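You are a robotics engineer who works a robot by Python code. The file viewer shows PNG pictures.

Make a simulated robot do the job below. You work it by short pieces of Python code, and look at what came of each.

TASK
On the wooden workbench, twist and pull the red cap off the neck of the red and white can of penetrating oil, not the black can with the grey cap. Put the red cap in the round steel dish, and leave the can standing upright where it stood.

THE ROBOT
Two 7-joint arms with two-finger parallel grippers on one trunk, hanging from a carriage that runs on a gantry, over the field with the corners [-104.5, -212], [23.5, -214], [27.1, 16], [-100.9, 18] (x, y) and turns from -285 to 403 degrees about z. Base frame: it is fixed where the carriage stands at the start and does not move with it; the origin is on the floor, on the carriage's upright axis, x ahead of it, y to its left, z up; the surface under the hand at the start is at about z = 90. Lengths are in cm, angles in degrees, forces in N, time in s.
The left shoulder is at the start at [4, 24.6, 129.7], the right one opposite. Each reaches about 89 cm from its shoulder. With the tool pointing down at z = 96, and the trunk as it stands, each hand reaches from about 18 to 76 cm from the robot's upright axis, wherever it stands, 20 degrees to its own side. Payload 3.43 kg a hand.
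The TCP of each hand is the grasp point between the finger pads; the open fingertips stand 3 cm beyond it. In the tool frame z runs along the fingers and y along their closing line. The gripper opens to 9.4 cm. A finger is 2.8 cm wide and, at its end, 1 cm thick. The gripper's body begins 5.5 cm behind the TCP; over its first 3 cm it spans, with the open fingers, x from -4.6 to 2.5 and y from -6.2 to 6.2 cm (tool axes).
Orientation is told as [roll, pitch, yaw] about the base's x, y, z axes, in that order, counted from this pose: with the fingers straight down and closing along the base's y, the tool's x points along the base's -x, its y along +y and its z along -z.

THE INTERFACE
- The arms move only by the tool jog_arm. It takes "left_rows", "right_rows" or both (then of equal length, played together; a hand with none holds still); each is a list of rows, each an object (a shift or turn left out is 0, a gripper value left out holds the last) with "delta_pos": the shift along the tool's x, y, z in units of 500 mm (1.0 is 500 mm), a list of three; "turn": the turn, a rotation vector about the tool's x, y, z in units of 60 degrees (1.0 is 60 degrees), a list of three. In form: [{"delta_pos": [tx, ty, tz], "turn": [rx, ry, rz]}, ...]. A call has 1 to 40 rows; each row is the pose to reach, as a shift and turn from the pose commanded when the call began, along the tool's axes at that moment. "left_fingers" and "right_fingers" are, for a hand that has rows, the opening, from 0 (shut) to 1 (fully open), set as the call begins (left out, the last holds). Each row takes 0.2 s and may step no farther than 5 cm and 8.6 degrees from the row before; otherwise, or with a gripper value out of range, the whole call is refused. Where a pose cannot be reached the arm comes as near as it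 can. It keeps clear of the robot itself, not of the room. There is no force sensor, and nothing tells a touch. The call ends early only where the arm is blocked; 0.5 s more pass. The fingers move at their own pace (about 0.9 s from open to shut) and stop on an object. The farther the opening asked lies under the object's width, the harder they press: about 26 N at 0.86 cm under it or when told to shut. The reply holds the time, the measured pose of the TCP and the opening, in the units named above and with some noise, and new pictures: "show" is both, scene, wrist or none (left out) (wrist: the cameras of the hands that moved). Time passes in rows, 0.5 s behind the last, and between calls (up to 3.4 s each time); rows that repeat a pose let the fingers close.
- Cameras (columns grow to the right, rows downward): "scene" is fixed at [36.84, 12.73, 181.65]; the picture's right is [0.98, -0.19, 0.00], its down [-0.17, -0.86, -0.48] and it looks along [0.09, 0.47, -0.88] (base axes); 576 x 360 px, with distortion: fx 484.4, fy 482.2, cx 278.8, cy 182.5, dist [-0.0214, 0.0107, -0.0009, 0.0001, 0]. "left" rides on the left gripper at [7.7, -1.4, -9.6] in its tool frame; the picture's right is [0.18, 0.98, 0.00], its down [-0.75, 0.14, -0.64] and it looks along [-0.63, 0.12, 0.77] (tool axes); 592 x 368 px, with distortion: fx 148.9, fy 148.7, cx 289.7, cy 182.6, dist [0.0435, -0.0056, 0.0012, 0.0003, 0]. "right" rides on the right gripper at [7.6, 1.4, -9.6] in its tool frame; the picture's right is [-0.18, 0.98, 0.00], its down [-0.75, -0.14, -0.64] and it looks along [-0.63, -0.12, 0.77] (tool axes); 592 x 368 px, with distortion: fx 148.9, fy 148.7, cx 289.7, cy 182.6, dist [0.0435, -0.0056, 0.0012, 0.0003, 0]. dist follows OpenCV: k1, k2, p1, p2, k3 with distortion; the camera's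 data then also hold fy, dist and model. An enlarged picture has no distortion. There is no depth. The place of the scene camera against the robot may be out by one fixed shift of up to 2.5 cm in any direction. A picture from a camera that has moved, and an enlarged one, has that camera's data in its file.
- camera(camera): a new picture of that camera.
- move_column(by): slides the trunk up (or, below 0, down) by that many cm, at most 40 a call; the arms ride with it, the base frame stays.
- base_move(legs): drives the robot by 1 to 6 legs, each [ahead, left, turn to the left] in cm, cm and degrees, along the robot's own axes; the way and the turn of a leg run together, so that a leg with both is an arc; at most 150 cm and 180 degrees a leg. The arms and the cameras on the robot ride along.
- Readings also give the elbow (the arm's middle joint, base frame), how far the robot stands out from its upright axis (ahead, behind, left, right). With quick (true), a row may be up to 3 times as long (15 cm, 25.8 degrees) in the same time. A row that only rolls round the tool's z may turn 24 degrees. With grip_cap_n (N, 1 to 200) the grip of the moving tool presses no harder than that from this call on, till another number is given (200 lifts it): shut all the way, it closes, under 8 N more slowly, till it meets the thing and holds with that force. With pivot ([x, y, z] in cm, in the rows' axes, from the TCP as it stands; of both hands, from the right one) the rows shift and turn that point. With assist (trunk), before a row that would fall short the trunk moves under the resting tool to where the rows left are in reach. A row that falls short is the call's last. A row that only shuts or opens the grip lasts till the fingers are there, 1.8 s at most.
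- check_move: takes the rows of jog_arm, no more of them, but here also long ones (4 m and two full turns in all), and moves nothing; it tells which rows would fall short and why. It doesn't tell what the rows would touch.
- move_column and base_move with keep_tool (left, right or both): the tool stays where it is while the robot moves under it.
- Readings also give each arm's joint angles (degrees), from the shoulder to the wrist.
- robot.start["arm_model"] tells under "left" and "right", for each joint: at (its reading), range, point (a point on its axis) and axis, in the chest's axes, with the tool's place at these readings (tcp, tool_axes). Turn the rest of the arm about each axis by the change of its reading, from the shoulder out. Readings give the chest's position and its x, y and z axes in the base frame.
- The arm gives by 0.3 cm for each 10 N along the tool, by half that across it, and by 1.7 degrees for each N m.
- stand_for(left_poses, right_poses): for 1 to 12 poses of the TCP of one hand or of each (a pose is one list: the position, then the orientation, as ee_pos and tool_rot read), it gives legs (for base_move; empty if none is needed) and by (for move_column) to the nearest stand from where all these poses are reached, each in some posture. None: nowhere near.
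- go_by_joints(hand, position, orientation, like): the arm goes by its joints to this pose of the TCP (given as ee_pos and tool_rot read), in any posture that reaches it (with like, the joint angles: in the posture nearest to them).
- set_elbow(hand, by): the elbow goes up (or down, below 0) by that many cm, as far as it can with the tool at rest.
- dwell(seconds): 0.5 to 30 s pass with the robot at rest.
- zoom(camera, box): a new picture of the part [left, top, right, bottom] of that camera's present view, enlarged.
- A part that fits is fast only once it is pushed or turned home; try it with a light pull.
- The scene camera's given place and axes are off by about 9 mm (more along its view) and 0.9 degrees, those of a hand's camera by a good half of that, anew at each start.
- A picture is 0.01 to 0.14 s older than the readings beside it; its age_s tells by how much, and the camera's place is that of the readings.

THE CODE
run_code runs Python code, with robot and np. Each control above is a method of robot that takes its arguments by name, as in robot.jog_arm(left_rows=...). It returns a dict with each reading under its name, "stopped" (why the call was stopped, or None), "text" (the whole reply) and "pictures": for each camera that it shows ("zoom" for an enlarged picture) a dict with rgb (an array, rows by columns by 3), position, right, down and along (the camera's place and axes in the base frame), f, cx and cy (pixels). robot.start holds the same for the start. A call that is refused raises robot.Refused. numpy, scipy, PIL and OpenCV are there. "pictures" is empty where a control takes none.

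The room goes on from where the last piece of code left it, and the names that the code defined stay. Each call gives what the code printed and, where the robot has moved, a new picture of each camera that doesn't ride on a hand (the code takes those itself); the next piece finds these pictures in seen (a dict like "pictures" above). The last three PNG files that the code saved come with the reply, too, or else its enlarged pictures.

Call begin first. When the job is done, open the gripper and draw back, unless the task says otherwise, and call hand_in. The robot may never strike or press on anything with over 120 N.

Request:
begin()

```text
The code runs in /workdir/runs/start0.
t: 0.0
left_ee_pos: [33.76, 41.34, 127.0]
left_tool_rot: [0.0, 0.0, 0.0]
left_width: 9.38
left_joint angles: [4.5, 129.7, 14.6, 120.4, -82.8, 43.3, 126.9]
left_elbow: [5.06, 50.19, 151.9]
right_ee_pos: [38.68, 6.13, 123.13]
right_tool_rot: [0.0, 0.1, -0.1]
right_width: 9.4
right_joint angles: [142.8, -0.5, -113.3, 100.1, -55.4, 47.8, -165.3]
right_elbow: [25.55, -21.19, 155.91]
trunk travel left (down, up): [-45.0, 33.1]
robot x, y, heading: [0.17, 0.19, -0.3]
stands out: [43.8, 9.4, 58.6, 31.2]
chest position: [-0.05, -0.08, 129.66]
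chest axes: [[1.0, 0.0, 0.0], [0.0, 1.0, 0.0], [0.0, 0.0, 1.0]]
at 0 s; pictures: scene
```

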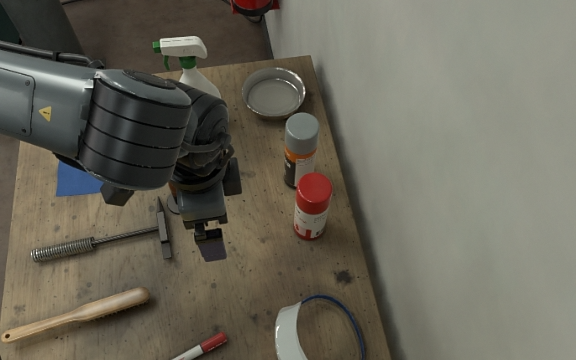

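```python
import json
from PIL import Image
print(robot.start.keys())
print(robot.start['arm_model'])
for k,v in robot.start.items():
    if k not in ('pictures','arm_model'): print(k, v)
def save(p,name,scale=1):
    im=Image.fromarray(p['rgb'])
    if scale!=1: im=im.resize((im.width*scale,im.height*scale),Image.LANCZOS)
    im.save(name)
P={}
for c in ['scene','left','right']:
    r=robot.camera(camera=c)
    P[c]=r['pictures'][c]
    print({k:v for k,v in P[c].items() if k!='rgb'})
    save(P[c],c+'.png',2)
```

```text
dict_keys(['stopped', 'text', 't', 'left_ee_pos', 'left_tool_rot', 'left_width', 'left_joint angles', 'left_elbow', 'right_ee_pos', 'right_tool_rot', 'right_width', 'right_joint angles', 'right_elbow', 'trunk travel left (down, up)', 'robot x, y, heading', 'stands out', 'chest position', 'chest axes', 'pictures', 'arm_model'])
{'left': {'at': [4.46, 129.74, 14.59, 120.38, -82.8, 43.26, 126.94], 'range': [[-66.0, 170.0], [-23.0, 147.0], [-147.0, 147.0], [2.0, 144.0], [-84.0, 84.0], [-115.0, 115.0], [-172.0, 172.0]], 'point': [[4.0, 17.32, 0.0], [4.0, 24.62, 0.0], [3.49, 32.43, 6.48], [5.28, 50.17, 22.44], [30.56, 37.05, 22.01], [33.78, 41.33, 16.32], [33.78, 41.33, 10.82]], 'axis': [[0.0, -1.0, 0.0], [0.997, 0.0, 0.0778], [0.0497, -0.769, -0.6374], [0.309, 0.6187, -0.7223], [-0.4374, -0.5819, -0.6856], [-0.7991, 0.6012, -0.0004], [-0.0006, -0.0001, 1.0]], 'slides': [False, False, False, False, False, False, False], 'tcp': [33.79, 41.33, -2.68], 'tool_axes': [[-1.0, 0.0002, -0.0006], [0.0002, 1.0, 0.0001], [0.0006, 0.0001, -1.0]]}, 'right': {'at': [142.81, -0.54, -113.28, 100.14, -55.4, 47.81, -165.32], 'range': [[-66.0, 170.0], [-23.0, 147.0], [-147.0, 147.0], [2.0, 144.0], [-84.0, 84.0], [-115.0, 115.0], [-172.0, 172.0]], 'point': [[4.0, -17.32, 0.0],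 [4.0, -24.62, 0.0], [10.14, -24.52, 8.1], [25.45, -21.43, 26.22], [33.09, 4.66, 17.72], [38.69, 6.12, 12.47], [38.69, 6.11, 6.97]], 'axis': [[0.0, -1.0, 0.0], [0.7966, 0.0, -0.6045], [0.6045, 0.0095, 0.7966], [-0.734, 0.3952, 0.5523], [0.6496, 0.1711, 0.7408], [-0.2536, 0.9673, -0.001], [0.0001, -0.001, -1.0]], 'slides': [False, False, False, False, False, False, False], 'tcp': [38.69, 6.1, -6.53], 'tool_axes': [[-1.0, -0.0003, -0.0001], [-0.0003, 1.0, -0.001], [0.0001, -0.001, -1.0]]}}
stopped None
text t: 0.0
left_ee_pos: [33.76, 41.34, 127.0]
left_tool_rot: [0.0, 0.0, 0.0]
left_width: 9.38
left_joint angles: [4.5, 129.7, 14.6, 120.4, -82.8, 43.3, 126.9]
left_elbow: [5.06, 50.19, 151.9]
right_ee_pos: [38.68, 6.13, 123.13]
right_tool_rot: [0.0, 0.1, -0.1]
right_width: 9.4
right_joint angles: [142.8, -0.5, -113.3, 100.1, -55.4, 47.8, -165.3]
right_elbow: [25.55, -21.19, 155.91]
trunk travel left (down, up): [-45.0, 33.1]
robot x, y, heading: [0.17, 0.19, -0.3]
stands out: [43.8, 9.4, 58.6, 31.2]
chest position: [-0.05, -0.08, 129.66]
chest axes: [[1.0, 0.0, 0.0], [0.0, 1.0, 0.0], [0.0, 0.0, 1.0]]
t 0.0
left_ee_pos [33.76, 41.34, 127.0]
left_tool_rot [0.0, 0.0, 0.0]
left_width 9.38
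left_joint angles [4.5, 129.7, 14.6, 120.4, -82.8, 43.3, 126.9]
left_elbow [5.06, 50.19, 151.9]
right_ee_pos [38.68, 6.13, 123.13]
right_tool_rot [0.0, 0.1, -0.1]
right_width 9.4
right_joint angles [142.8, -0.5, -113.3, 100.1, -55.4, 47.8, -165.3]
right_elbow [25.55, -21.19, 155.91]
trunk travel left (down, up) [-45.0, 33.1]
robot x, y, heading [0.17, 0.19, -0.3]
stands out [43.8, 9.4, 58.6, 31.2]
chest position [-0.05, -0.08, 129.66]
chest axes [[1.0, 0.0, 0.0], [0.0, 1.0, 0.0], [0.0, 0.0, 1.0]]
{'position': array([ 36.84,  12.73, 181.65]), 'right': array([ 0.9816, -0.1908,  0.    ]), 'down': array([-0.1671, -0.8595, -0.483 ]), 'along': array([ 0.0922,  0.4741, -0.8756]), 'f': 484.4, 'cx': 278.8, 'cy': 182.5, 'fy': 482.2, 'dist': array([-0.0214,  0.0107, -0.0009,  0.0001,  0.    ]), 'model': 'radial', 'age_s': 0.037}
{'position': array([ 26.07,  39.94, 136.66]), 'right': array([-1.838e-01,  9.829e-01, -9.000e-04]), 'down': array([0.7531, 0.1413, 0.6425]), 'along': array([ 0.6318,  0.1175, -0.7662]), 'f': 148.9, 'cx': 289.7, 'cy': 182.6, 'fy': 148.7, 'dist': array([ 0.0435, -0.0056,  0.0012,  0.0003,  0.    ]), 'model': 'radial', 'age_s': 0.028}
{'position': array([ 30.99,   7.5 , 132.77]), 'right': array([ 1.822e-01,  9.833e-01, -7.000e-04]), 'down': array([ 0.7539, -0.1393,  0.642 ]), 'along': array([ 0.6312, -0.1175, -0.7666]), 'f': 148.9, 'cx': 289.7, 'cy': 182.6, 'fy': 148.7, 'dist': array([ 0.0435, -0.0056,  0.0012,  0.0003,  0.    ]), 'model': 'radial', 'age_s': 0.023}
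at 0 s; pictures: scene.png, left.png, right.png
```

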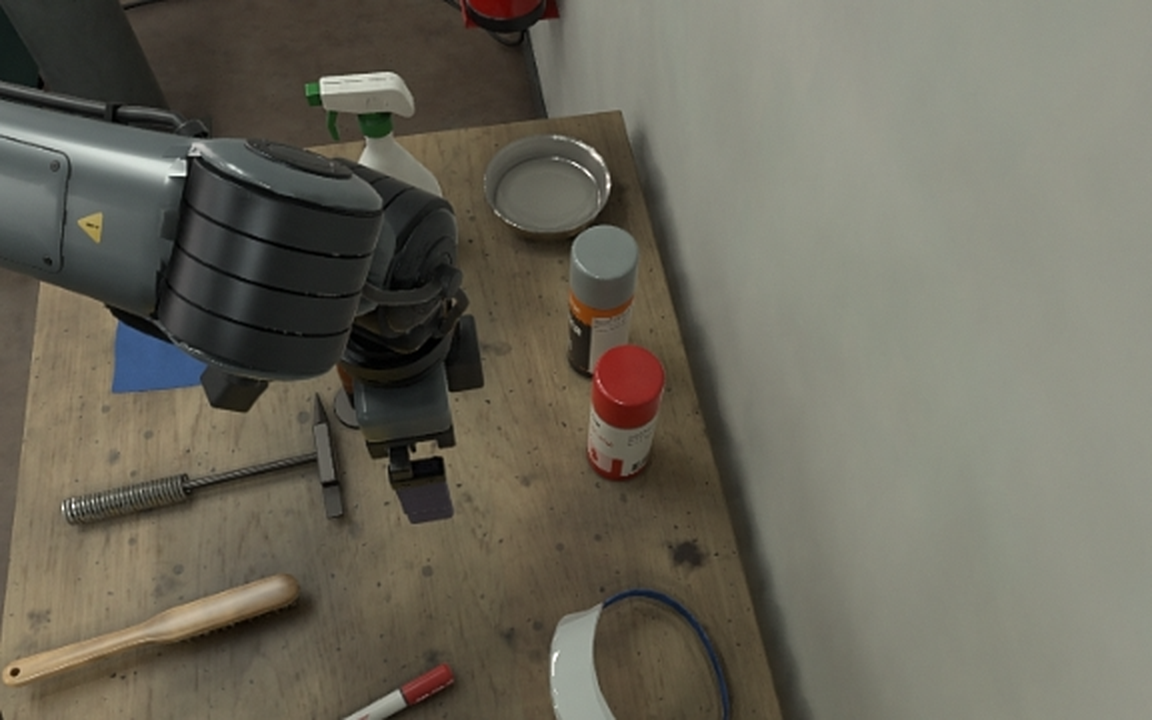

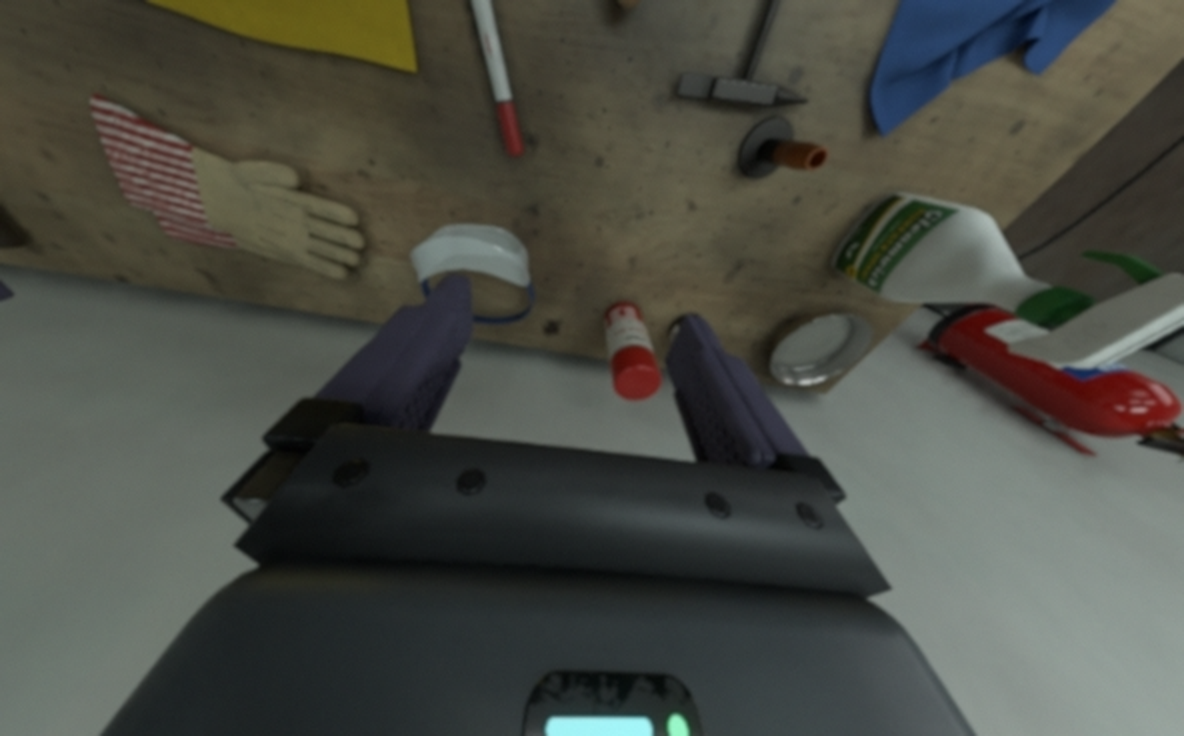

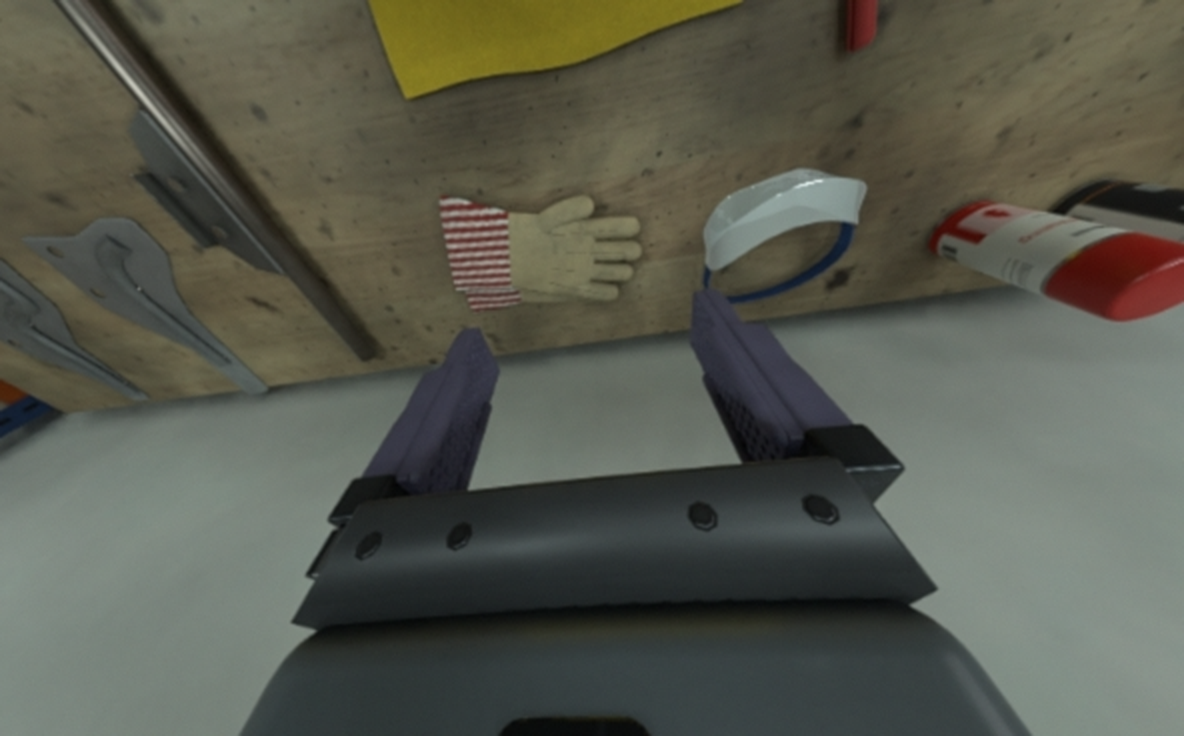

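```python
import cv2
from scipy.spatial.transform import Rotation as Rot
def ray(p,u,v):
    K=np.array([[p['f'],0,p['cx']],[0,p.get('fy',p['f']),p['cy']],[0,0,1]])
    d=p.get('dist',None)
    if d is None: d=np.zeros(5)
    xy=cv2.undistortPointsIter(np.array([[[u,v]]],float),K,np.array(d,float),None,None,(cv2.TERM_CRITERIA_COUNT|cv2.TERM_CRITERIA_EPS,100,1e-9))[0,0]
    r=xy[0]*np.array(p['right'])+xy[1]*np.array(p['down'])+np.array(p['along'])
    return np.array(p['position'],float), r/np.linalg.norm(r)
def onz(p,u,v,z):
    o,r=ray(p,u,v); return o+r*(z-o[2])/r[2]
def proj(p,X):
    X=np.atleast_2d(X)-np.array(p['position'])
    c=np.stack([X@np.array(p['right']),X@np.array(p['down']),X@np.array(p['along'])],1)
    K=np.array([[p['f'],0,p['cx']],[0,p.get('fy',p['f']),p['cy']],[0,0,1]])
    d=p.get('dist',None)
    if d is None: d=np.zeros(5)
    uv,_=cv2.projectPoints(c,np.zeros(3),np.zeros(3),K,np.array(d,float))
    return uv[:,0]
def tri(rs):
    A=np.zeros((3,3));b=np.zeros(3)
    for o,r in rs:
        M=np.eye(3)-np.outer(r,r);A+=M;b+=M@o
    X=np.linalg.solve(A,b)
    return X,[np.linalg.norm(np.cross(X-o,r)) for o,r in rs]
print(tri([ray(P['scene'],314.5,187),ray(P['left'],318.5,190.5)]))
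print(onz(P['scene'],310,226,90), onz(P['scene'],274,96,90))
z=robot.zoom(camera='scene',box=[230,50,380,250]); Z1=z['pictures']['zoom']; save(Z1,'z1.png'); print({k:v for k,v in Z1.items() if k!='rgb'},Z1['rgb'].shape)
z=robot.zoom(camera='left',box=[270,130,370,220]); Z2=z['pictures']['zoom']; save(Z2,'z2.png')
z=robot.zoom(camera='right',box=[440,70,592,180]); Z3=z['pictures']['zoom']; save(Z3,'z3.png')
```

```text
(array([ 50.64552695,  51.46167858, 107.91370993]), [np.float64(0.7713101426684064), np.float64(0.7713101426684088)])
[50.83552326 51.04009062 90.        ] [49.90290844 85.94000944 90.        ]
{'position': array([ 36.84,  12.73, 181.65]), 'right': array([ 0.9816, -0.1908,  0.    ]), 'down': array([-0.1671, -0.8595, -0.483 ]), 'along': array([ 0.0922,  0.4741, -0.8756]), 'f': 862.5, 'cx': 241.1, 'cy': 237.3, 'age_s': 0.037} (358, 576, 3)
at 0 s; pictures: z1.png, z2.png, z3.png
```

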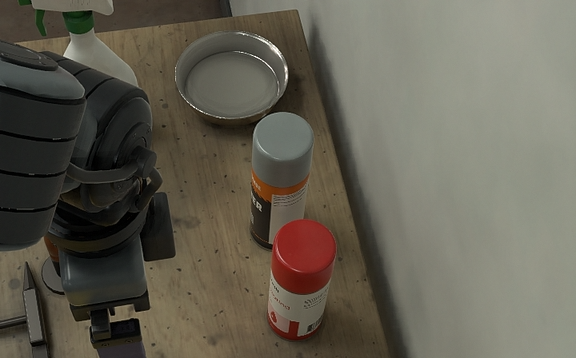

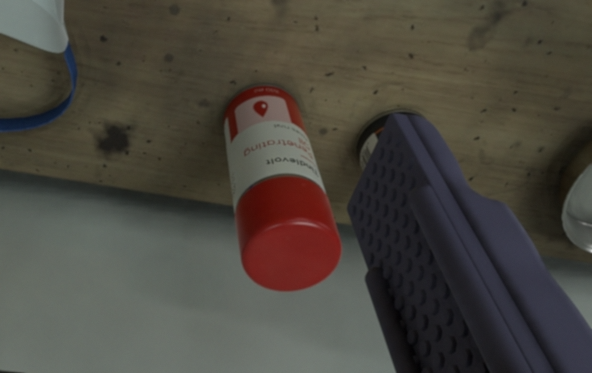

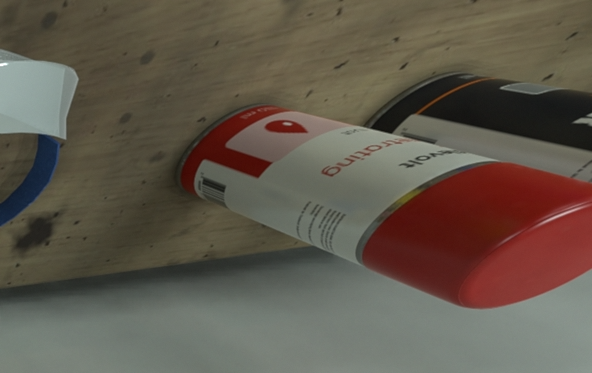

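```python
def topdown(p,z,x0,x1,y0,y1,s=8,name=None):
    xs=np.arange(x0,x1,1/s); ys=np.arange(y1,y0,-1/s)
    X,Y=np.meshgrid(xs,ys)
    pts=np.stack([X.ravel(),Y.ravel(),np.full(X.size,z)],1)
    uv=proj(p,pts).reshape(X.shape+(2,)).astype(np.float32)
    d=((pts-p['position'])@p['along']).reshape(X.shape)
    rr=np.linalg.norm(pts-p['position'],axis=1).reshape(X.shape)
    uv[d<0.35*rr]=-10
    im=cv2.remap(p['rgb'],uv[...,0],uv[...,1],cv2.INTER_CUBIC)
    im=np.ascontiguousarray(im)
    for x in range(int(np.ceil(x0/10))*10,int(x1),10):
        c=int((x-x0)*s); cv2.line(im,(c,0),(c,im.shape[0]),(0,255,255),1); cv2.putText(im,str(x),(c+2,12),0,0.4,(255,255,0),1)
    for y in range(int(np.ceil(y0/10))*10,int(y1),10):
        c=int((y1-y)*s); cv2.line(im,(0,c),(im.shape[1],c),(0,255,255),1); cv2.putText(im,str(y),(2,c-2),0,0.4,(255,255,0),1)
    if name: Image.fromarray(im).save(name)
    return im
a=topdown(P['scene'],90,-10,70,-10,110,7)
b=topdown(P['left'],90,-10,70,-10,110,7)
c=topdown(P['right'],90,-10,70,-10,110,7)
Image.fromarray(np.hstack([a,b,c])).save('map.png')
z=robot.zoom(camera='scene',box=[270,160,360,250]); Z1=z['pictures']['zoom']; save(Z1,'z1.png',2); print({k:v for k,v in Z1.items() if k!='rgb'},Z1['rgb'].shape)
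```

```text
{'position': array([ 36.84,  12.73, 181.65]), 'right': array([ 0.9816, -0.1908,  0.    ]), 'down': array([-0.1671, -0.8595, -0.483 ]), 'along': array([ 0.0922,  0.4741, -0.8756]), 'f': 1919.4, 'cx': 144.4, 'cy': 89.3, 'age_s': 0.037} (358, 576, 3)
at 0 s; pictures: map.png, z1.png
```

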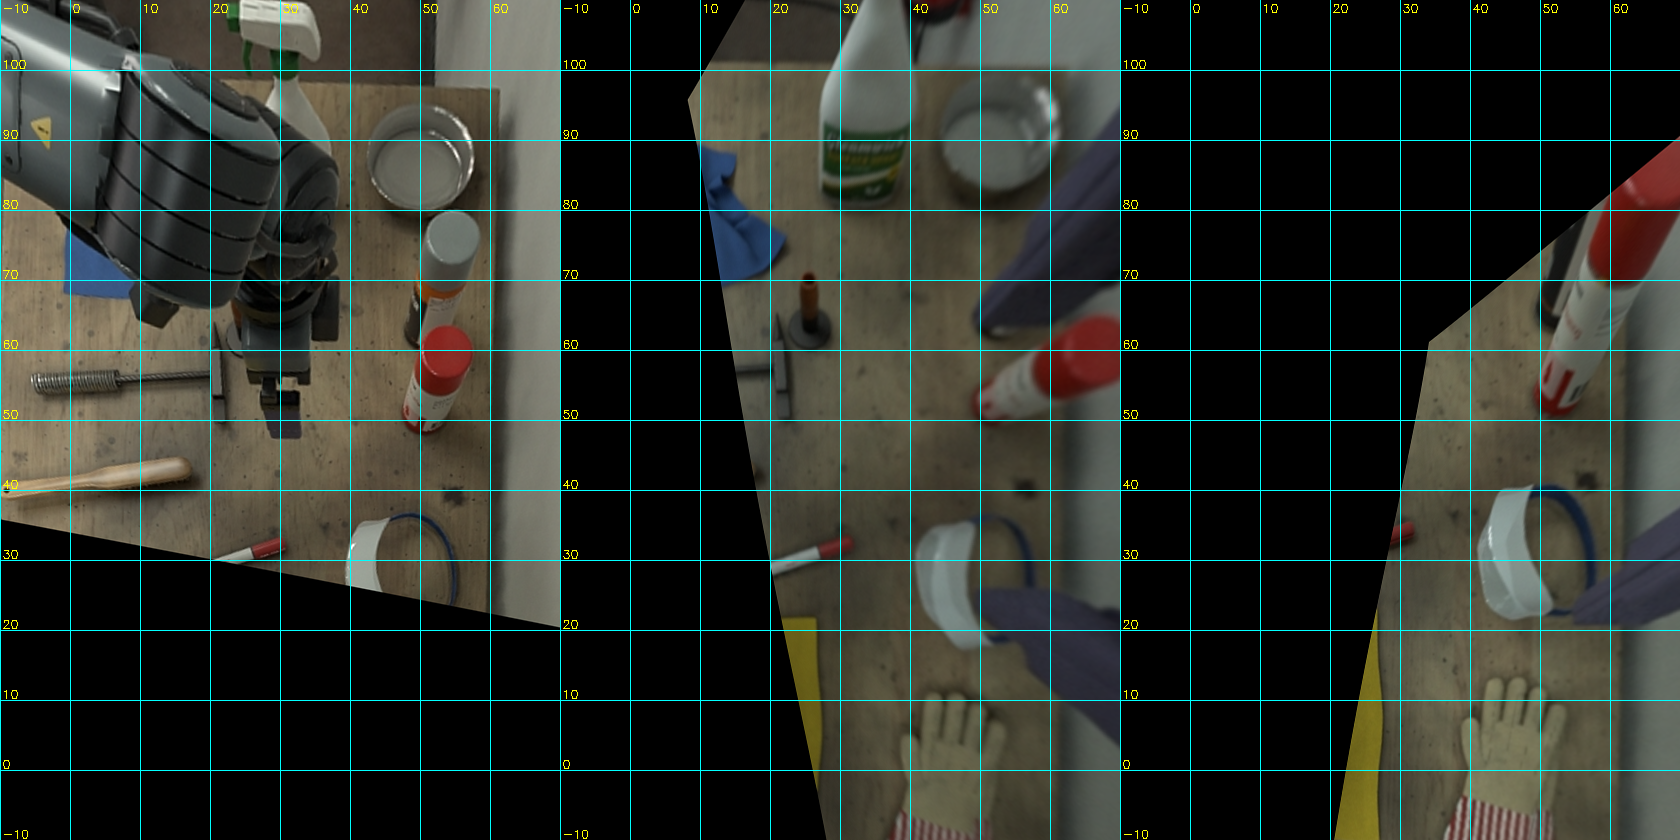

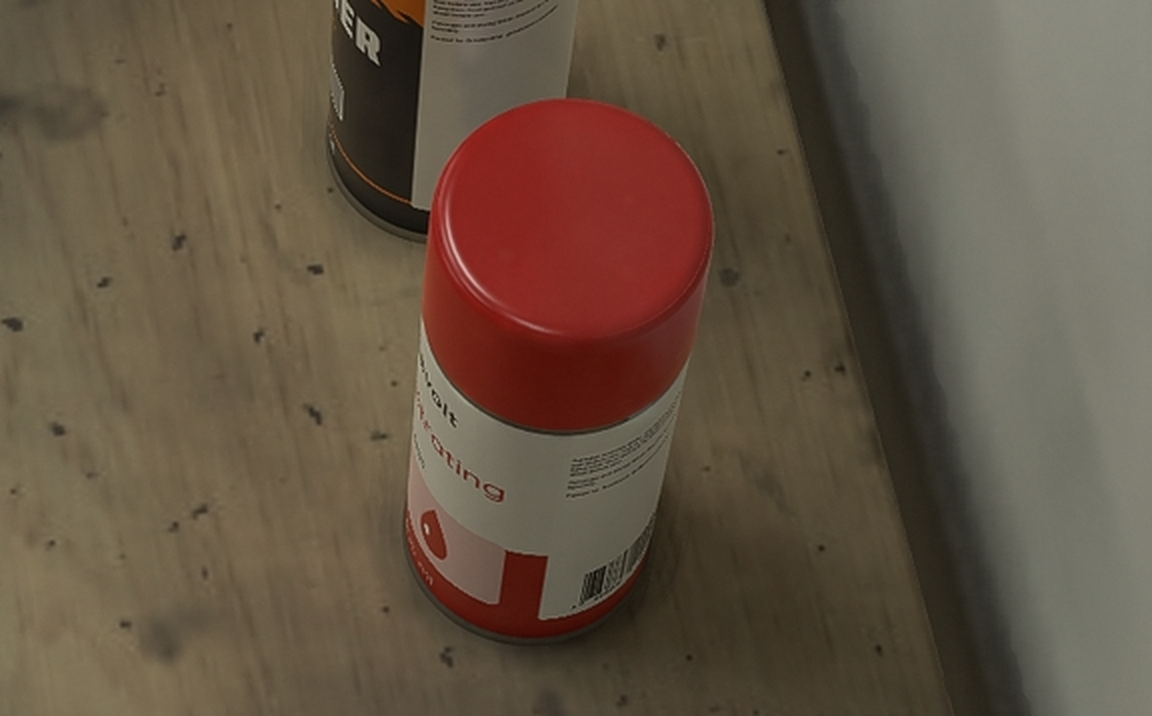

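```python
from scipy.optimize import least_squares
R0=np.diag([-1.,1,-1])
def rpy2R(rpy): return Rot.from_euler('xyz',rpy,degrees=True).as_matrix()@R0
def R2rpy(R): return Rot.from_matrix(R@R0.T).as_euler('xyz',degrees=True)
def Rz(a): return Rot.from_euler('z',a,degrees=True).as_matrix()
def side(psi,tau,up=True):
    z=np.array([np.cos(np.radians(psi))*np.cos(np.radians(tau)),np.sin(np.radians(psi))*np.cos(np.radians(tau)),-np.sin(np.radians(tau))])
    x=np.array([0,0,1.])-z*z[2]; x/=np.linalg.norm(x)
    if not up: x=-x
    return np.stack([x,np.cross(z,x),z],1)
AM=robot.start['arm_model']
def fk(h,q):
    m=AM[h]; R=np.eye(3); t=np.zeros(3); pts=[]
    for i in range(7):
        p=np.array(m['point'][i]); a=np.array(m['axis'][i]); a=a/np.linalg.norm(a)
        pts.append(R@p+t)
        Ri=Rot.from_rotvec(a*np.radians(q[i]-m['at'][i])).as_matrix()
        t=t+R@(p-Ri@p); R=R@Ri
    return R@np.array(m['tcp'])+t, R@np.array(m['tool_axes']).T, np.array(pts)
def ik(h,pos,R,base,n=30,seed=0):
    C=np.array([base[0],base[1],base[3]]); Rb=Rz(base[2])
    pc=Rb.T@(np.array(pos)-C); Rc=Rb.T@R
    rg=np.array(AM[h]['range']); rs=np.random.RandomState(seed); out=[]
    mid=rg.mean(1); half=(rg[:,1]-rg[:,0])/2
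    for k in range(n):
        q0=rs.uniform(rg[:,0]+1,rg[:,1]-1)
        def f(q):
            p,Rr,_=fk(h,q)
            return np.r_[p-pc,30*Rot.from_matrix(Rr@Rc.T).as_rotvec(),0.05*((q-mid)/half)**3]
        s=least_squares(f,q0,bounds=(rg[:,0],rg[:,1]),max_nfev=60)
        if np.linalg.norm(s.fun[:6])<0.1:
            if not any(np.abs(s.x-o[0]).max()<10 for o in out):
                pts=fk(h,s.x)[2]@Rb.T+C
                out.append((s.x,pts,np.min(np.minimum(s.x-rg[:,0],rg[:,1]-s.x))))
    return out
np.set_printoptions(precision=2,suppress=True,linewidth=160)
can=np.array([51.2,52.0])
for psi in (25,40):
    pr=[*can,97.5,*R2rpy(side(psi,12))]
    print(psi,pr)
    r=robot.stand_for(left_poses=[[*can,106.5,0,0,psi],[*can,118,0,0,psi+40]],right_poses=[[float(x) for x in pr]])
    print(r['text'])
for base in [(0,15,25,129.7),(0,15,40,129.7),(-5,15,30,125)]:
    print('base',base)
    for q,pts,m in ik('right',[*can,97.5],side(30,12),base,12): print(' R',q,'elbow',pts[3],'wr',pts[5],round(m))
    for q,pts,m in ik('left',[*can,106.5],rpy2R([0,0,30]),base,12): print(' L',q,'elbow',pts[3],'wr',pts[5],round(m))
```

```text
25 [np.float64(51.2), np.float64(52.0), 97.5, np.float64(-1.2722218725854067e-14), np.float64(78.00000000000001), np.float64(-154.99999999999997)]
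legs: [[20.99, 16.05, 0.0], [0.0, 0.0, 15.0]]
by: -10.0
40 [np.float64(51.2), np.float64(52.0), 97.5, np.float64(0.0), np.float64(78.00000000000001), np.float64(-140.0)]
legs: [[14.67, 16.15, 0.0]]
by: -10.0
base (0, 15, 25, 129.7)
 R [  61.96   -1.43 -109.43   69.03   41.82  -65.23 -111.31] elbow [ 39.02  10.21 112.89] wr [ 35.11  42.71 101.45] 22
 R [ 17.28 -21.92 -39.97  69.21  41.01 -13.89 172.  ] elbow [ 18.22  12.36 101.12] wr [ 35.1   42.71 101.45] 0
 R [  51.97   -2.38  -97.02   66.58   51.32  -55.75 -131.53] elbow [ 35.98   9.59 108.62] wr [ 35.11  42.71 101.45] 21
 R [  44.04   -4.23  -85.55   65.79   53.97  -46.91 -144.78] elbow [ 32.96   9.39 105.74] wr [ 35.11  42.71 101.45] 19
 R [  80.49   -6.25 -123.41   73.35   -9.71  -72.87  -48.09] elbow [ 40.97  13.87 122.48] wr [ 35.1   42.71 101.45] 17
base (0, 15, 40, 129.7)
 R [  73.38   13.7  -122.74   84.55   42.52  -81.42  -96.5 ] elbow [ 46.66  14.87 118.49] wr [ 35.11  42.71 101.45] 24
 R [ 12.22 -13.19 -31.94  83.88  46.46 -16.79 168.55] elbow [20.15 11.98 98.39] wr [ 35.1   42.71 101.45] 3
 R [  40.3    10.07  -80.29   78.65   69.18  -50.32 -156.3 ] elbow [ 37.85  10.85 104.18] wr [ 35.11  42.71 101.45] 15
 R [  81.98   11.03 -120.57   86.8   -24.72  -83.04  -33.44] elbow [ 46.81  17.12 123.41] wr [ 35.1   42.71 101.45] 26
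 R [  83.26    7.79 -120.71   84.65  -41.77  -81.52  -16.51] elbow [ 45.8   18.77 124.13] wr [ 35.1   42.71 101.45] 26
 L [  58.73  -21.93  -20.85   48.84   20.13 -110.99    0.23] elbow [ 17.51  43.97 116.1 ] wr [ 51.19  52.   125.5 ] 1
 L [ 76.94 -20.78   3.8   16.   -66.3  -99.08  75.5 ] elbow [ 19.08  47.71 125.56] wr [ 51.2  52.  125.5] 2
base (-5, 15, 30, 125)
 R [  66.51    9.2  -103.04   76.44   34.71  -66.22 -109.14] elbow [ 38.69   9.01 110.82] wr [ 35.11  42.71 101.45] 32
 R [ 22.62 -17.03 -34.55  75.38  40.71 -22.23 170.89] elbow [17.63 13.06 96.57] wr [ 35.1   42.71 101.45] 1
 R [  60.71    8.45  -96.38   75.13   42.03  -62.31 -121.95] elbow [ 37.24   8.75 108.07] wr [ 35.11  42.71 101.45] 31
 R [  85.5     4.45 -119.17   78.77  -13.4   -70.75  -48.16] elbow [ 39.97  12.64 120.81] wr [ 35.1   42.71 101.45] 27
 R [  51.07    5.89  -83.56   73.66   48.78  -54.22 -139.94] elbow [ 34.07   8.69 103.89] wr [ 35.11  42.71 101.45] 29
 L [  65.79  -15.47  -15.86   46.08   20.81 -113.95    1.31] elbow [ 17.77  45.19 114.44] wr [ 51.19  52.   125.5 ] 1
 L [  81.81  -13.76   10.77   14.95  -62.08 -104.29   73.43] elbow [ 18.61  48.41 123.33] wr [ 51.2  52.  125.5] 9
at 0 s; pictures: scene
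```

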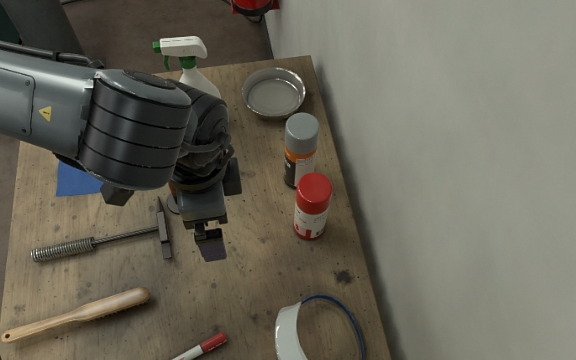

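```python
import time
def rotm(a,t):
    K=np.array([[0,-a[2],a[1]],[a[2],0,-a[0]],[-a[1],a[0],0]])
    return np.eye(3)+np.sin(t)*K+(1-np.cos(t))*K@K
MM={h:dict(p=np.array(AM[h]['point']),a=np.array(AM[h]['axis'])/np.linalg.norm(AM[h]['axis'],axis=1)[:,None],at=np.array(AM[h]['at']),rg=np.array(AM[h]['range']),tcp=np.array(AM[h]['tcp']),T=np.array(AM[h]['tool_axes']).T) for h in AM}
def fkj(h,q):
    m=MM[h]; R=np.eye(3); t=np.zeros(3); pts=np.zeros((7,3)); ax=np.zeros((7,3))
    for i in range(7):
        p=m['p'][i]; a=m['a'][i]
        pts[i]=R@p+t; ax[i]=R@a
        Ri=rotm(a,np.radians(q[i]-m['at'][i]))
        t=t+R@(p-Ri@p); R=R@Ri
    tcp=R@m['tcp']+t
    J=np.vstack([np.cross(ax,tcp-pts).T,30*ax.T])
    return tcp,R@m['T'],pts,J
def ik1(h,pos,R,base,q0,it=80,opt=True):
    C=np.array([base[0],base[1],base[3]]); Rb=Rz(base[2])
    pc=Rb.T@(np.array(pos)-C); Rc=Rb.T@R
    rg=MM[h]['rg']; q=np.array(q0,float)
    for k in range(it):
        p,Rr,pts,J=fkj(h,q)
        e=np.r_[pc-p,30*Rot.from_matrix(Rc@Rr.T).as_rotvec()]
        Ji=J.T@np.linalg.inv(J@J.T+1.0*np.eye(6))
        dq=np.degrees(Ji@e)
        if opt and k<it-8:
            g=np.exp(-(q-rg[:,0])/12)-np.exp(-(rg[:,1]-q)/12); g[6]*=0.2
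            dq+=(np.eye(7)-np.linalg.pinv(J)@J)@(g*25)
        s=np.abs(dq).max()
        if s>15: dq*=15/s
        q=np.clip(q+dq,rg[:,0],rg[:,1])
        if not opt and np.linalg.norm(e)<0.02: break
    return q,pts@Rb.T+C,np.linalg.norm(e),np.min(np.minimum(q-rg[:,0],rg[:,1]-q)[:6])
def iks(h,pos,R,base,n=8):
    rs=np.random.RandomState(1); rg=MM[h]['rg']; out=[]
    for k in range(n):
        q,pts,e,m=ik1(h,pos,R,base,MM[h]['at'] if k==0 else rs.uniform(rg[:,0],rg[:,1]),it=50)
        if e<0.2 and not any(np.abs(q-o[0])[:6].max()<12 for o in out): out.append((q,pts,m))
    return sorted(out,key=lambda o:-o[2])
t0=time.time()
for base in [(5,15,30,129.7),(12,15,20,129.7),(12,15,35,129.7),(12,15,50,129.7),(20,15,35,129.7),(12,15,35,138)]:
    print('base',base)
    for q,pts,m in iks('right',[*can,97.5],side(35,12),base)[:2]: print(' R',q,'elbow',pts[3],'j5',pts[4],round(m))
    for q,pts,m in iks('left',[*can,106.5],rpy2R([0,0,30]),base)[:3]: print(' L',q,'elbow',pts[3],'j5',pts[4],round(m))
print(time.time()-t0)
```

```text
base (5, 15, 30, 129.7)
 R [  68.97    2.34 -120.8    80.72   46.85  -74.25 -106.36] elbow [ 47.08  12.36 116.02] j5 [38.06 33.99 99.82] 25
 R [  35.79    0.19  -79.85   77.54   60.86  -42.59 -159.18] elbow [ 36.84   8.38 102.53] j5 [31.61 35.98 97.81] 23
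base (12, 15, 20, 129.7)
 R [  34.05  -11.69  -90.07   72.57   64.27  -42.26 -161.01] elbow [ 37.9    8.79 102.73] j5 [31.48 36.1  97.79] 11
 R [  71.56  -12.93 -126.03   79.35   33.9   -79.59  -91.96] elbow [ 49.13  13.   117.69] j5 [ 39.21  34.23 101.49] 10
base (12, 15, 35, 129.7)
 R [  78.38    0.83 -122.27   92.64   -4.1   -91.75  -53.63] elbow [ 55.1   17.75 121.23] j5 [ 40.56  36.88 105.93] 23
 R [  76.28   -0.87 -114.57   89.91  -40.4   -91.87  -25.03] elbow [ 54.14  18.55 120.41] j5 [ 39.28  39.63 108.32] 22
base (12, 15, 50, 129.7)
 R [  2.16  -7.77 -42.93  98.42  61.62 -16.05 164.19] elbow [30.57  9.25 96.53] j5 [ 29.27  37.36 100.97] 15
 R [  77.46   17.01 -120.82  103.38   -6.57 -101.51  -49.54] elbow [ 59.66  22.07 120.93] j5 [ 41.41  38.04 105.99] 13
base (20, 15, 35, 129.7)
 R [  73.57   -5.73 -119.91   93.59   -5.35 -100.81  -54.99] elbow [ 59.83  20.25 118.74] j5 [ 41.51  37.54 105.46] 14
 R [  68.8    -5.24 -110.7    91.62  -34.93 -101.88  -34.89] elbow [ 59.19  19.72 116.56] j5 [ 40.84  39.42 107.25] 13
base (12, 15, 35, 138)
 R [  20.51   -5.27  -73.11   69.61   65.65  -25.64 -164.18] elbow [ 36.2    9.33 106.97] j5 [30.31 36.24 99.73] 18
 R [  73.     -6.5  -130.89   79.5   -10.98  -87.65  -38.45] elbow [ 51.52  20.16 126.28] j5 [ 39.54  37.92 107.5 ] 16
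 L [ 103.55   12.13 -120.99   83.68  -63.38   16.16  156.73] elbow [ 25.71  60.16 144.32] j5 [ 49.9   50.26 133.01] 21
4.654852628707886
at 0 s; pictures: none, as the robot has not moved
```

```python
qL0=np.array([103.55,12.13,-120.99,83.68,-63.38,16.16,140]); qR0=np.array([69,2,-120,80,40,-74,-106.])
for base in [(x,15,h,z) for z in (133,140) for x in (0,8) for h in (20,35,50)]:
    print('base',base)
    for psi in (25,40):
        q,pts,e,m=ik1('right',[*can,97.5],side(psi,10),base,qR0); print(' R',psi,q.round(),'elbow',pts[3].round(),'j5',pts[4].round(),round(m),round(e,2))
    for z in (106.5,115):
        q,pts,e,m=ik1('left',[*can,z],rpy2R([0,0,0]),base,qL0); print(' L',z,q.round(),'elbow',pts[3].round(),'j5',pts[4].round(),round(m),round(e,2))
```

```text
base (0, 15, 20, 133)
 R 25 [  58.  -13. -114.   52.   41.  -63. -106.] elbow [ 34.  12. 115.] j5 [ 34.  36. 100.] 10 0.0
 R 40 [  51.   -4.  -99.   62.   40.  -40. -123.] elbow [ 35.   7. 111.] j5 [35. 33. 99.] 19 0.0
 L 106.5 [ 108.   16. -127.   70.  -66.   27.  124.] elbow [ 23.  57. 141.] j5 [ 49.  49. 132.] 18 0.0
 L 115 [ 118.   14. -130.   71.  -68.   36.  124.] elbow [ 22.  55. 147.] j5 [ 49.  48. 140.] 16 0.0
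base (0, 15, 35, 133)
 R 25 [  66.    3. -122.   70.   46.  -79.  -99.] elbow [ 42.  15. 118.] j5 [ 36.  37. 100.] 25 0.0
 R 40 [  52.   13. -102.   76.   53.  -50. -126.] elbow [ 42.   8. 112.] j5 [36. 33. 98.] 31 0.0
 L 106.5 [ 102.  -14. -136.   40.  -64.   44.  114.] elbow [ 21.  48. 138.] j5 [ 49.  47. 131.] 9 0.0
 L 115 [ 113.  -15. -140.   43.  -64.   55.  116.] elbow [ 20.  47. 143.] j5 [ 48.  46. 139.] 7 0.0
base (0, 15, 50, 133)
 R 25 [  76.   21. -122.   89.   -5.  -94.  -47.] elbow [ 49.  20. 124.] j5 [ 38.  40. 106.] 21 0.0
 R 40 [  36.   27.  -81.   88.   65.  -44. -148.] elbow [ 43.   9. 108.] j5 [34. 34. 97.] 19 0.0
 L 106.5 [  98.  -23. -147.   20.  -15.   74.  150.] elbow [ 15.  48. 135.] j5 [ 41.  58. 132.] 0 15.85
 L 115 [ 109.  -23. -147.   25.  -15.   78.  151.] elbow [ 14.  47. 140.] j5 [ 41.  56. 140.] 0 13.45
base (8, 15, 20, 133)
 R 25 [  62.  -17. -126.   62.   42.  -79.  -98.] elbow [ 42.  14. 117.] j5 [ 36.  37. 100.] 6 0.0
 R 40 [  45.   -6. -101.   68.   53.  -44. -136.] elbow [ 40.   7. 109.] j5 [35. 33. 98.] 17 0.0
 L 106.5 [ 113.   29. -125.   93.  -65.   18.  133.] elbow [ 26.  63. 143.] j5 [ 50.  50. 133.] 19 0.0
 L 115 [ 124.   27. -128.   94.  -67.   29.  133.] elbow [ 24.  61. 149.] j5 [ 49.  49. 141.] 17 0.0
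base (8, 15, 35, 133)
 R 25 [  73.   -2. -122.   80.   -2.  -94.  -54.] elbow [ 49.  18. 121.] j5 [ 38.  39. 105.] 21 0.0
 R 40 [  48.    7. -104.   78.   69.  -53. -142.] elbow [ 46.  11. 110.] j5 [35. 33. 97.] 15 0.0
 L 106.5 [ 109.    5. -124.   75.  -63.   27.  125.] elbow [ 24.  57. 143.] j5 [ 49.  49. 132.] 21 0.0
 L 115 [ 120.    4. -127.   76.  -64.   37.  126.] elbow [ 22.  55. 148.] j5 [ 48.  48. 140.] 20 0.0
base (8, 15, 50, 133)
 R 25 [  70.   16. -115.   92.  -16. -104.  -41.] elbow [ 54.  22. 120.] j5 [ 39.  41. 106.] 11 0.0
 R 40 [  80.   14. -125.   97.  -41.  -94.  -12.] elbow [ 55.  23. 125.] j5 [ 39.  40. 108.] 21 0.0
 L 106.5 [ 105.  -20. -128.   49.  -64.   39.  114.] elbow [ 22.  48. 139.] j5 [ 49.  48. 132.] 3 0.0
 L 115 [ 117.  -20. -131.   53.  -62.   50.  117.] elbow [ 21.  47. 145.] j5 [ 49.  47. 139.] 3 0.0
base (0, 15, 20, 140)
 R 25 [  52.  -20. -122.   34.   31.  -57.  -87.] elbow [ 29.  15. 120.] j5 [ 33.  36. 102.] 3 0.0
 R 40 [  45.  -10. -101.   43.   41.  -30. -117.] elbow [ 30.  10. 116.] j5 [ 34.  33. 100.] 13 0.0
 L 106.5 [  99.   16. -124.   65.  -64.   20.  122.] elbow [ 24.  57. 143.] j5 [ 50.  50. 133.] 20 0.0
 L 115 [ 110.   16. -127.   70.  -66.   28.  124.] elbow [ 23.  57. 149.] j5 [ 49.  49. 141.] 18 0.0
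base (0, 15, 35, 140)
 R 25 [  53.   -2. -116.   51.   52.  -66. -105.] elbow [ 36.  15. 118.] j5 [34. 36. 99.] 21 0.0
 R 40 [  45.    8. -100.   61.   52.  -41. -122.] elbow [ 38.  10. 116.] j5 [35. 33. 99.] 31 0.0
 L 106.5 [  93.  -16. -138.   33.  -61.   41.  114.] elbow [ 22.  47. 140.] j5 [ 49.  47. 131.] 7 0.0
 L 115 [ 104.  -14. -136.   41.  -64.   46.  114.] elbow [ 21.  48. 146.] j5 [ 49.  47. 139.] 9 0.0
base (0, 15, 50, 140)
 R 25 [  67.   14. -132.   73.   39.  -89.  -78.] elbow [ 45.  21. 125.] j5 [ 38.  37. 102.] 15 0.0
 R 40 [  37.   23.  -89.   74.   64.  -42. -134.] elbow [ 42.  10. 114.] j5 [34. 33. 98.] 20 0.0
 L 106.5 [  86.  -23. -147.    9.   -4.   74.  160.] elbow [ 15.  48. 136.] j5 [ 41.  58. 132.] 0 19.92
 L 115 [ 100.  -23. -147.   21.  -16.   74.  149.] elbow [ 15.  48. 143.] j5 [ 41.  57. 141.] 0 15.13
base (8, 15, 20, 140)
 R 25 [  47.  -22. -124.   41.   47.  -64. -103.] elbow [ 35.  14. 118.] j5 [ 34.  36. 100.] 1 0.0
 R 40 [  37.  -11. -100.   53.   51.  -33. -132.] elbow [ 35.   9. 114.] j5 [34. 33. 99.] 12 0.0
 L 106.5 [ 102.   29. -123.   90.  -63.   11.  130.] elbow [ 27.  63. 145.] j5 [ 50.  51. 133.] 21 0.0
 L 115 [ 115.   28. -126.   94.  -65.   20.  133.] elbow [ 26.  62. 151.] j5 [ 49.  50. 141.] 19 0.0
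base (8, 15, 35, 140)
 R 25 [  61.   -7. -132.   62.   41.  -86.  -85.] elbow [ 45.  19. 122.] j5 [ 37.  37. 102.] 15 0.0
 R 40 [  37.    3.  -96.   65.   63.  -39. -139.] elbow [ 41.  10. 113.] j5 [34. 33. 98.] 21 0.0
 L 106.5 [ 100.    5. -122.   70.  -63.   19.  122.] elbow [ 25.  57. 144.] j5 [ 50.  50. 133.] 21 0.0
 L 115 [ 111.    5. -125.   75.  -63.   28.  125.] elbow [ 23.  56. 151.] j5 [ 49.  49. 141.] 21 0.0
base (8, 15, 50, 140)
 R 25 [  66.   10. -120.   80.  -19.  -99.  -32.] elbow [ 51.  23. 125.] j5 [ 38.  41. 107.] 16 0.0
 R 40 [  76.    6. -135.   85.  -38.  -90.   -5.] elbow [ 51.  26. 129.] j5 [ 38.  40. 108.] 12 0.0
 L 106.5 [  95.  -22. -129.   42.  -64.   33.  110.] elbow [ 23.  48. 141.] j5 [ 50.  48. 132.] 1 0.0
 L 115 [ 108.  -20. -129.   50.  -64.   40.  114.] elbow [ 22.  48. 148.] j5 [ 49.  47. 140.] 3 0.0
at 0 s; pictures: none, as the robot has not moved
```

```python
S={}
def upd(r,show=True):
    for k,v in r.items():
        if k not in('pictures','text'): S[k]=v
    if show: print(r['text'])
    return r
r=upd(robot.base_move(legs=[[3,14.8,0],[0,0,27]]))
V=[P]
P2={}
for c in ['scene','left','right']:
    P2[c]=robot.camera(camera=c)['pictures'][c]
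    if c!='scene': save(P2[c],c+'.png',2)
```

```text
t: 2.8
left_ee_pos: [15.07, 66.93, 127.03]
left_tool_rot: [-0.1, -0.2, 26.3]
left_width: 9.38
left_joint angles: [4.5, 129.7, 14.6, 120.4, -82.8, 43.3, 126.9]
left_elbow: [-14.34, 62.01, 151.99]
right_ee_pos: [35.01, 37.38, 123.22]
right_tool_rot: [-0.2, 0.0, 26.2]
right_width: 9.4
right_joint angles: [142.8, -0.6, -113.3, 100.1, -55.4, 47.8, -165.3]
right_elbow: [35.5, 6.84, 155.68]
trunk travel left (down, up): [-45.0, 33.1]
robot x, y, heading: [3.3, 14.82, 25.9]
stands out: [43.8, 9.4, 58.6, 31.3]
chest position: [2.98, 14.87, 129.67]
chest axes: [[0.8974, 0.4412, 0.0001], [-0.4412, 0.8974, -0.0001], [-0.0001, 0.0001, 1.0]]
at 3 s; pictures: scene, left.png, right.png
```

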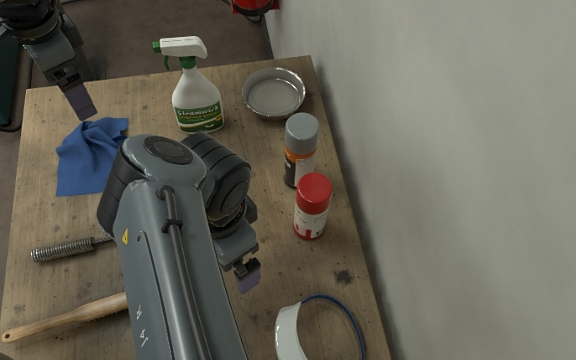

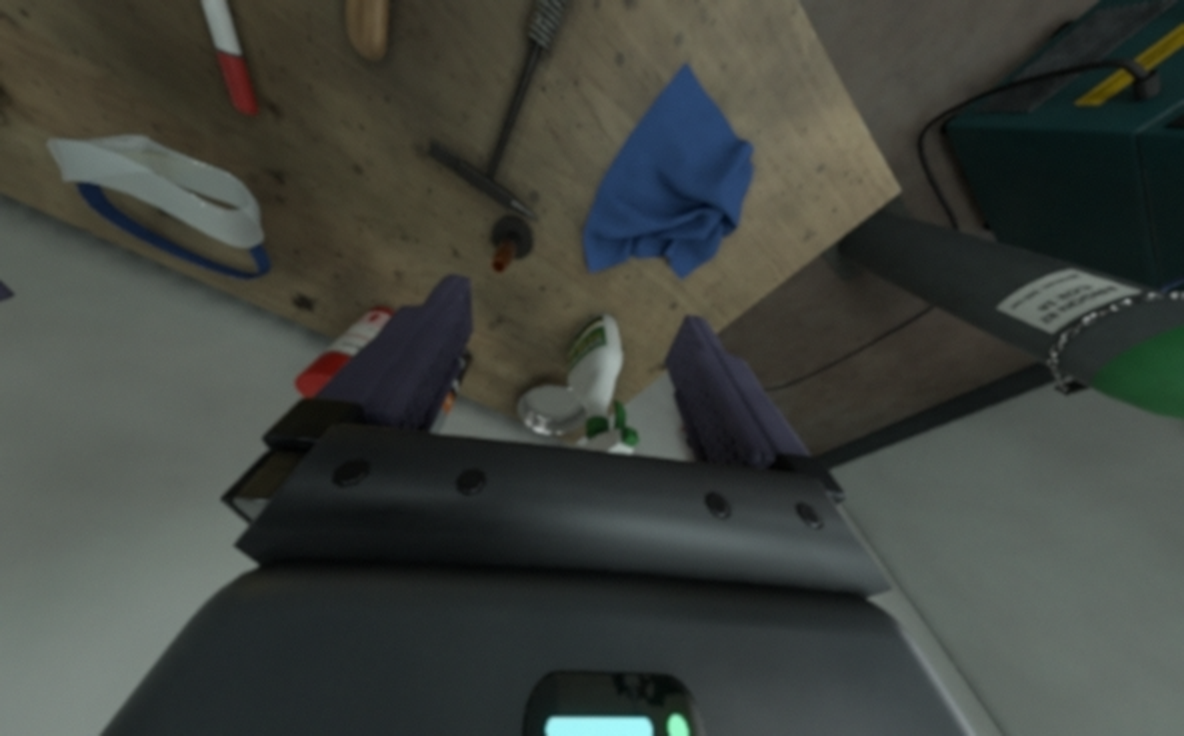

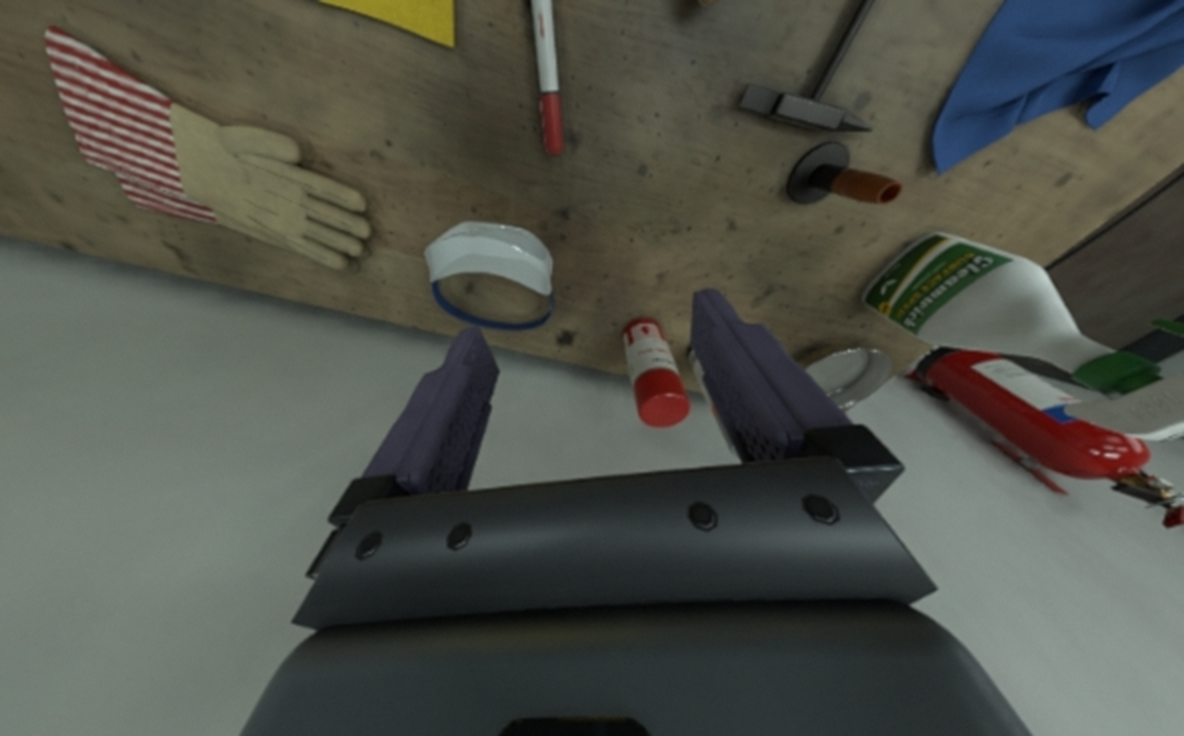

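```python
def base():
    c=S['chest position']; a=S['chest axes']; 
    return (c[0],c[1],np.degrees(np.arctan2(a[0][1],a[0][0])),c[2])
print(base())
print(tri([ray(P['left'],318.5,190.5),ray(P2['right'],331.7,204.5),ray(P['scene'],314.5,187)]))
Rs=side(30,10)
pre=np.r_[can-16*Rs[:2,2],118]
q,pts,e,m=ik1('right',pre,Rs,base(),qR0); print(pre,q,pts[3],pts[4],e,m)
b=base(); C=np.array([b[0],b[1],b[3]]); Rb=Rz(b[2])
qa=np.array(S['right_joint angles'])
for s in np.linspace(0,1,9):
    p,Rr,pp,J=fkj('right',qa+(q-qa)*s); print(Rb@p+C,Rb@pp[3]+C,Rb@pp[4]+C,Rb@Rr[:,2])
qRpre=q
```

```text
(2.98, 14.87, np.float64(26.180693484452725), 129.67)
(array([ 50.38,  51.45, 108.63]), [np.float64(0.5061717021850405), np.float64(0.5934175579236202), np.float64(1.0813513769963368)])
[ 37.55  44.12 118.  ] [  79.92    4.76  -96.49  118.36   -3.01 -109.94  -81.42] [ 47.31   9.55 123.36] [ 27.42  29.89 121.92] 3.410286936199531e-14 5.060996416798204
[ 35.01  37.44 123.12] [ 35.26   6.9  155.88] [ 30.61  33.68 147.37] [ 0. -0. -1.]
[ 34.95  42.76 119.07] [ 38.41   8.05 152.8 ] [ 31.34  34.02 143.45] [ 0.04  0.24 -0.97]
[ 33.57  47.9  116.84] [ 41.16   9.01 149.3 ] [ 31.65  34.07 139.66] [ 0.04  0.49 -0.87]
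[ 31.88  52.08 116.53] [ 43.47   9.74 145.44] [ 31.58  33.87 136.06] [ 0.05  0.71 -0.7 ]
[ 30.9   54.67 117.68] [ 45.3   10.24 141.29] [ 31.18  33.43 132.69] [ 0.11  0.87 -0.49]
[ 31.31  55.26 119.36] [ 46.61  10.47 136.93] [ 30.52  32.79 129.57] [ 0.24  0.93 -0.28]
[ 33.1   53.64 120.44] [ 47.39  10.44 132.43] [ 29.64  31.97 126.74] [ 0.44  0.89 -0.14]
[ 35.57  49.84 120.07] [ 47.62  10.13 127.88] [ 28.59  31.   124.19] [ 0.67  0.74 -0.1 ]
[ 37.55  44.12 118.  ] [ 47.31   9.55 123.36] [ 27.42  29.89 121.92] [ 0.85  0.49 -0.17]
at 3 s; pictures: none, as the robot has not moved
```

```python
Rs=side(30,25)
pre=np.r_[can-15*np.array([np.cos(np.radians(30)),np.sin(np.radians(30))]),113]
q,pts,e,m=ik1('right',pre,Rs,base(),qR0); print(pre,q,pts[3],pts[4],e,m)
for s in np.linspace(0,1,9):
    p,Rr,pp,J=fkj('right',qa+(q-qa)*s); print(Rb@p+C,Rb@pp[3]+C,Rb@pp[4]+C,Rb@Rr[:,2])
L=lambda a:[float(x) for x in a]
r=upd(robot.go_by_joints(hand='right',position=L(pre),orientation=L(R2rpy(Rs)),like=L(q)))
P3={}
for c in ['scene','left','right']:
    P3[c]=robot.camera(camera=c)['pictures'][c]
    save(P3[c],c+'.png',2)
```

```text
[ 38.21  44.5  113.  ] [  65.82    6.18  -88.19  115.56    4.23 -106.    -97.41] [ 45.56   7.77 115.82] [ 28.36  30.21 119.25] 1.8585465800147503e-14 9.001554486082398
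[ 35.01  37.44 123.12] [ 35.26   6.9  155.88] [ 30.61  33.68 147.37] [ 0. -0. -1.]
[ 33.83  43.25 118.67] [ 39.05   8.27 152.07] [ 31.51  34.23 143.09] [-0.01  0.25 -0.97]
[ 31.36  48.78 116.41] [ 42.23   9.34 147.66] [ 31.93  34.43 138.97] [-0.05  0.51 -0.86]
[ 29.04  53.23 116.38] [ 44.74  10.06 142.76] [ 31.96  34.33 135.06] [-0.07  0.73 -0.68]
[ 28.23  55.98 117.82] [ 46.49  10.41 137.5 ] [ 31.66  33.94 131.39] [-0.01  0.89 -0.46]
[ 29.57  56.6  119.32] [ 47.47  10.36 132.03] [ 31.1   33.32 127.99] [ 0.16  0.95 -0.27]
[ 32.64  54.85 119.43] [ 47.63   9.9  126.5 ] [ 30.34  32.47 124.84] [ 0.4   0.89 -0.19]
[ 36.1   50.72 117.26] [ 46.98   9.03 121.04] [ 29.41  31.43 121.93] [ 0.64  0.72 -0.25]
[ 38.21  44.5  113.  ] [ 45.56   7.77 115.82] [ 28.36  30.21 119.25] [ 0.78  0.45 -0.42]
t: 6.9
left_ee_pos: [15.05, 66.94, 127.03]
left_tool_rot: [-0.1, -0.1, 26.3]
left_width: 9.38
left_joint angles: [4.4, 129.6, 14.6, 120.4, -82.9, 43.2, 127.0]
left_elbow: [-14.4, 62.36, 152.25]
right_ee_pos: [38.22, 44.53, 113.08]
right_tool_rot: [0.2, 64.7, -149.8]
right_width: 9.4
right_joint angles: [65.5, 6.2, -88.0, 115.5, 4.3, -105.9, -97.8]
right_elbow: [45.61, 8.14, 115.79]
trunk travel left (down, up): [-45.0, 33.1]
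robot x, y, heading: [3.29, 14.82, 25.9]
stands out: [48.3, 9.4, 58.7, 31.8]
chest position: [2.97, 14.88, 129.71]
chest axes: [[0.8972, 0.4416, 0.0001], [-0.4416, 0.8972, 0.0], [-0.0001, 0.0, 1.0]]
at 7 s; pictures: scene, scene.png, left.png, right.png
```

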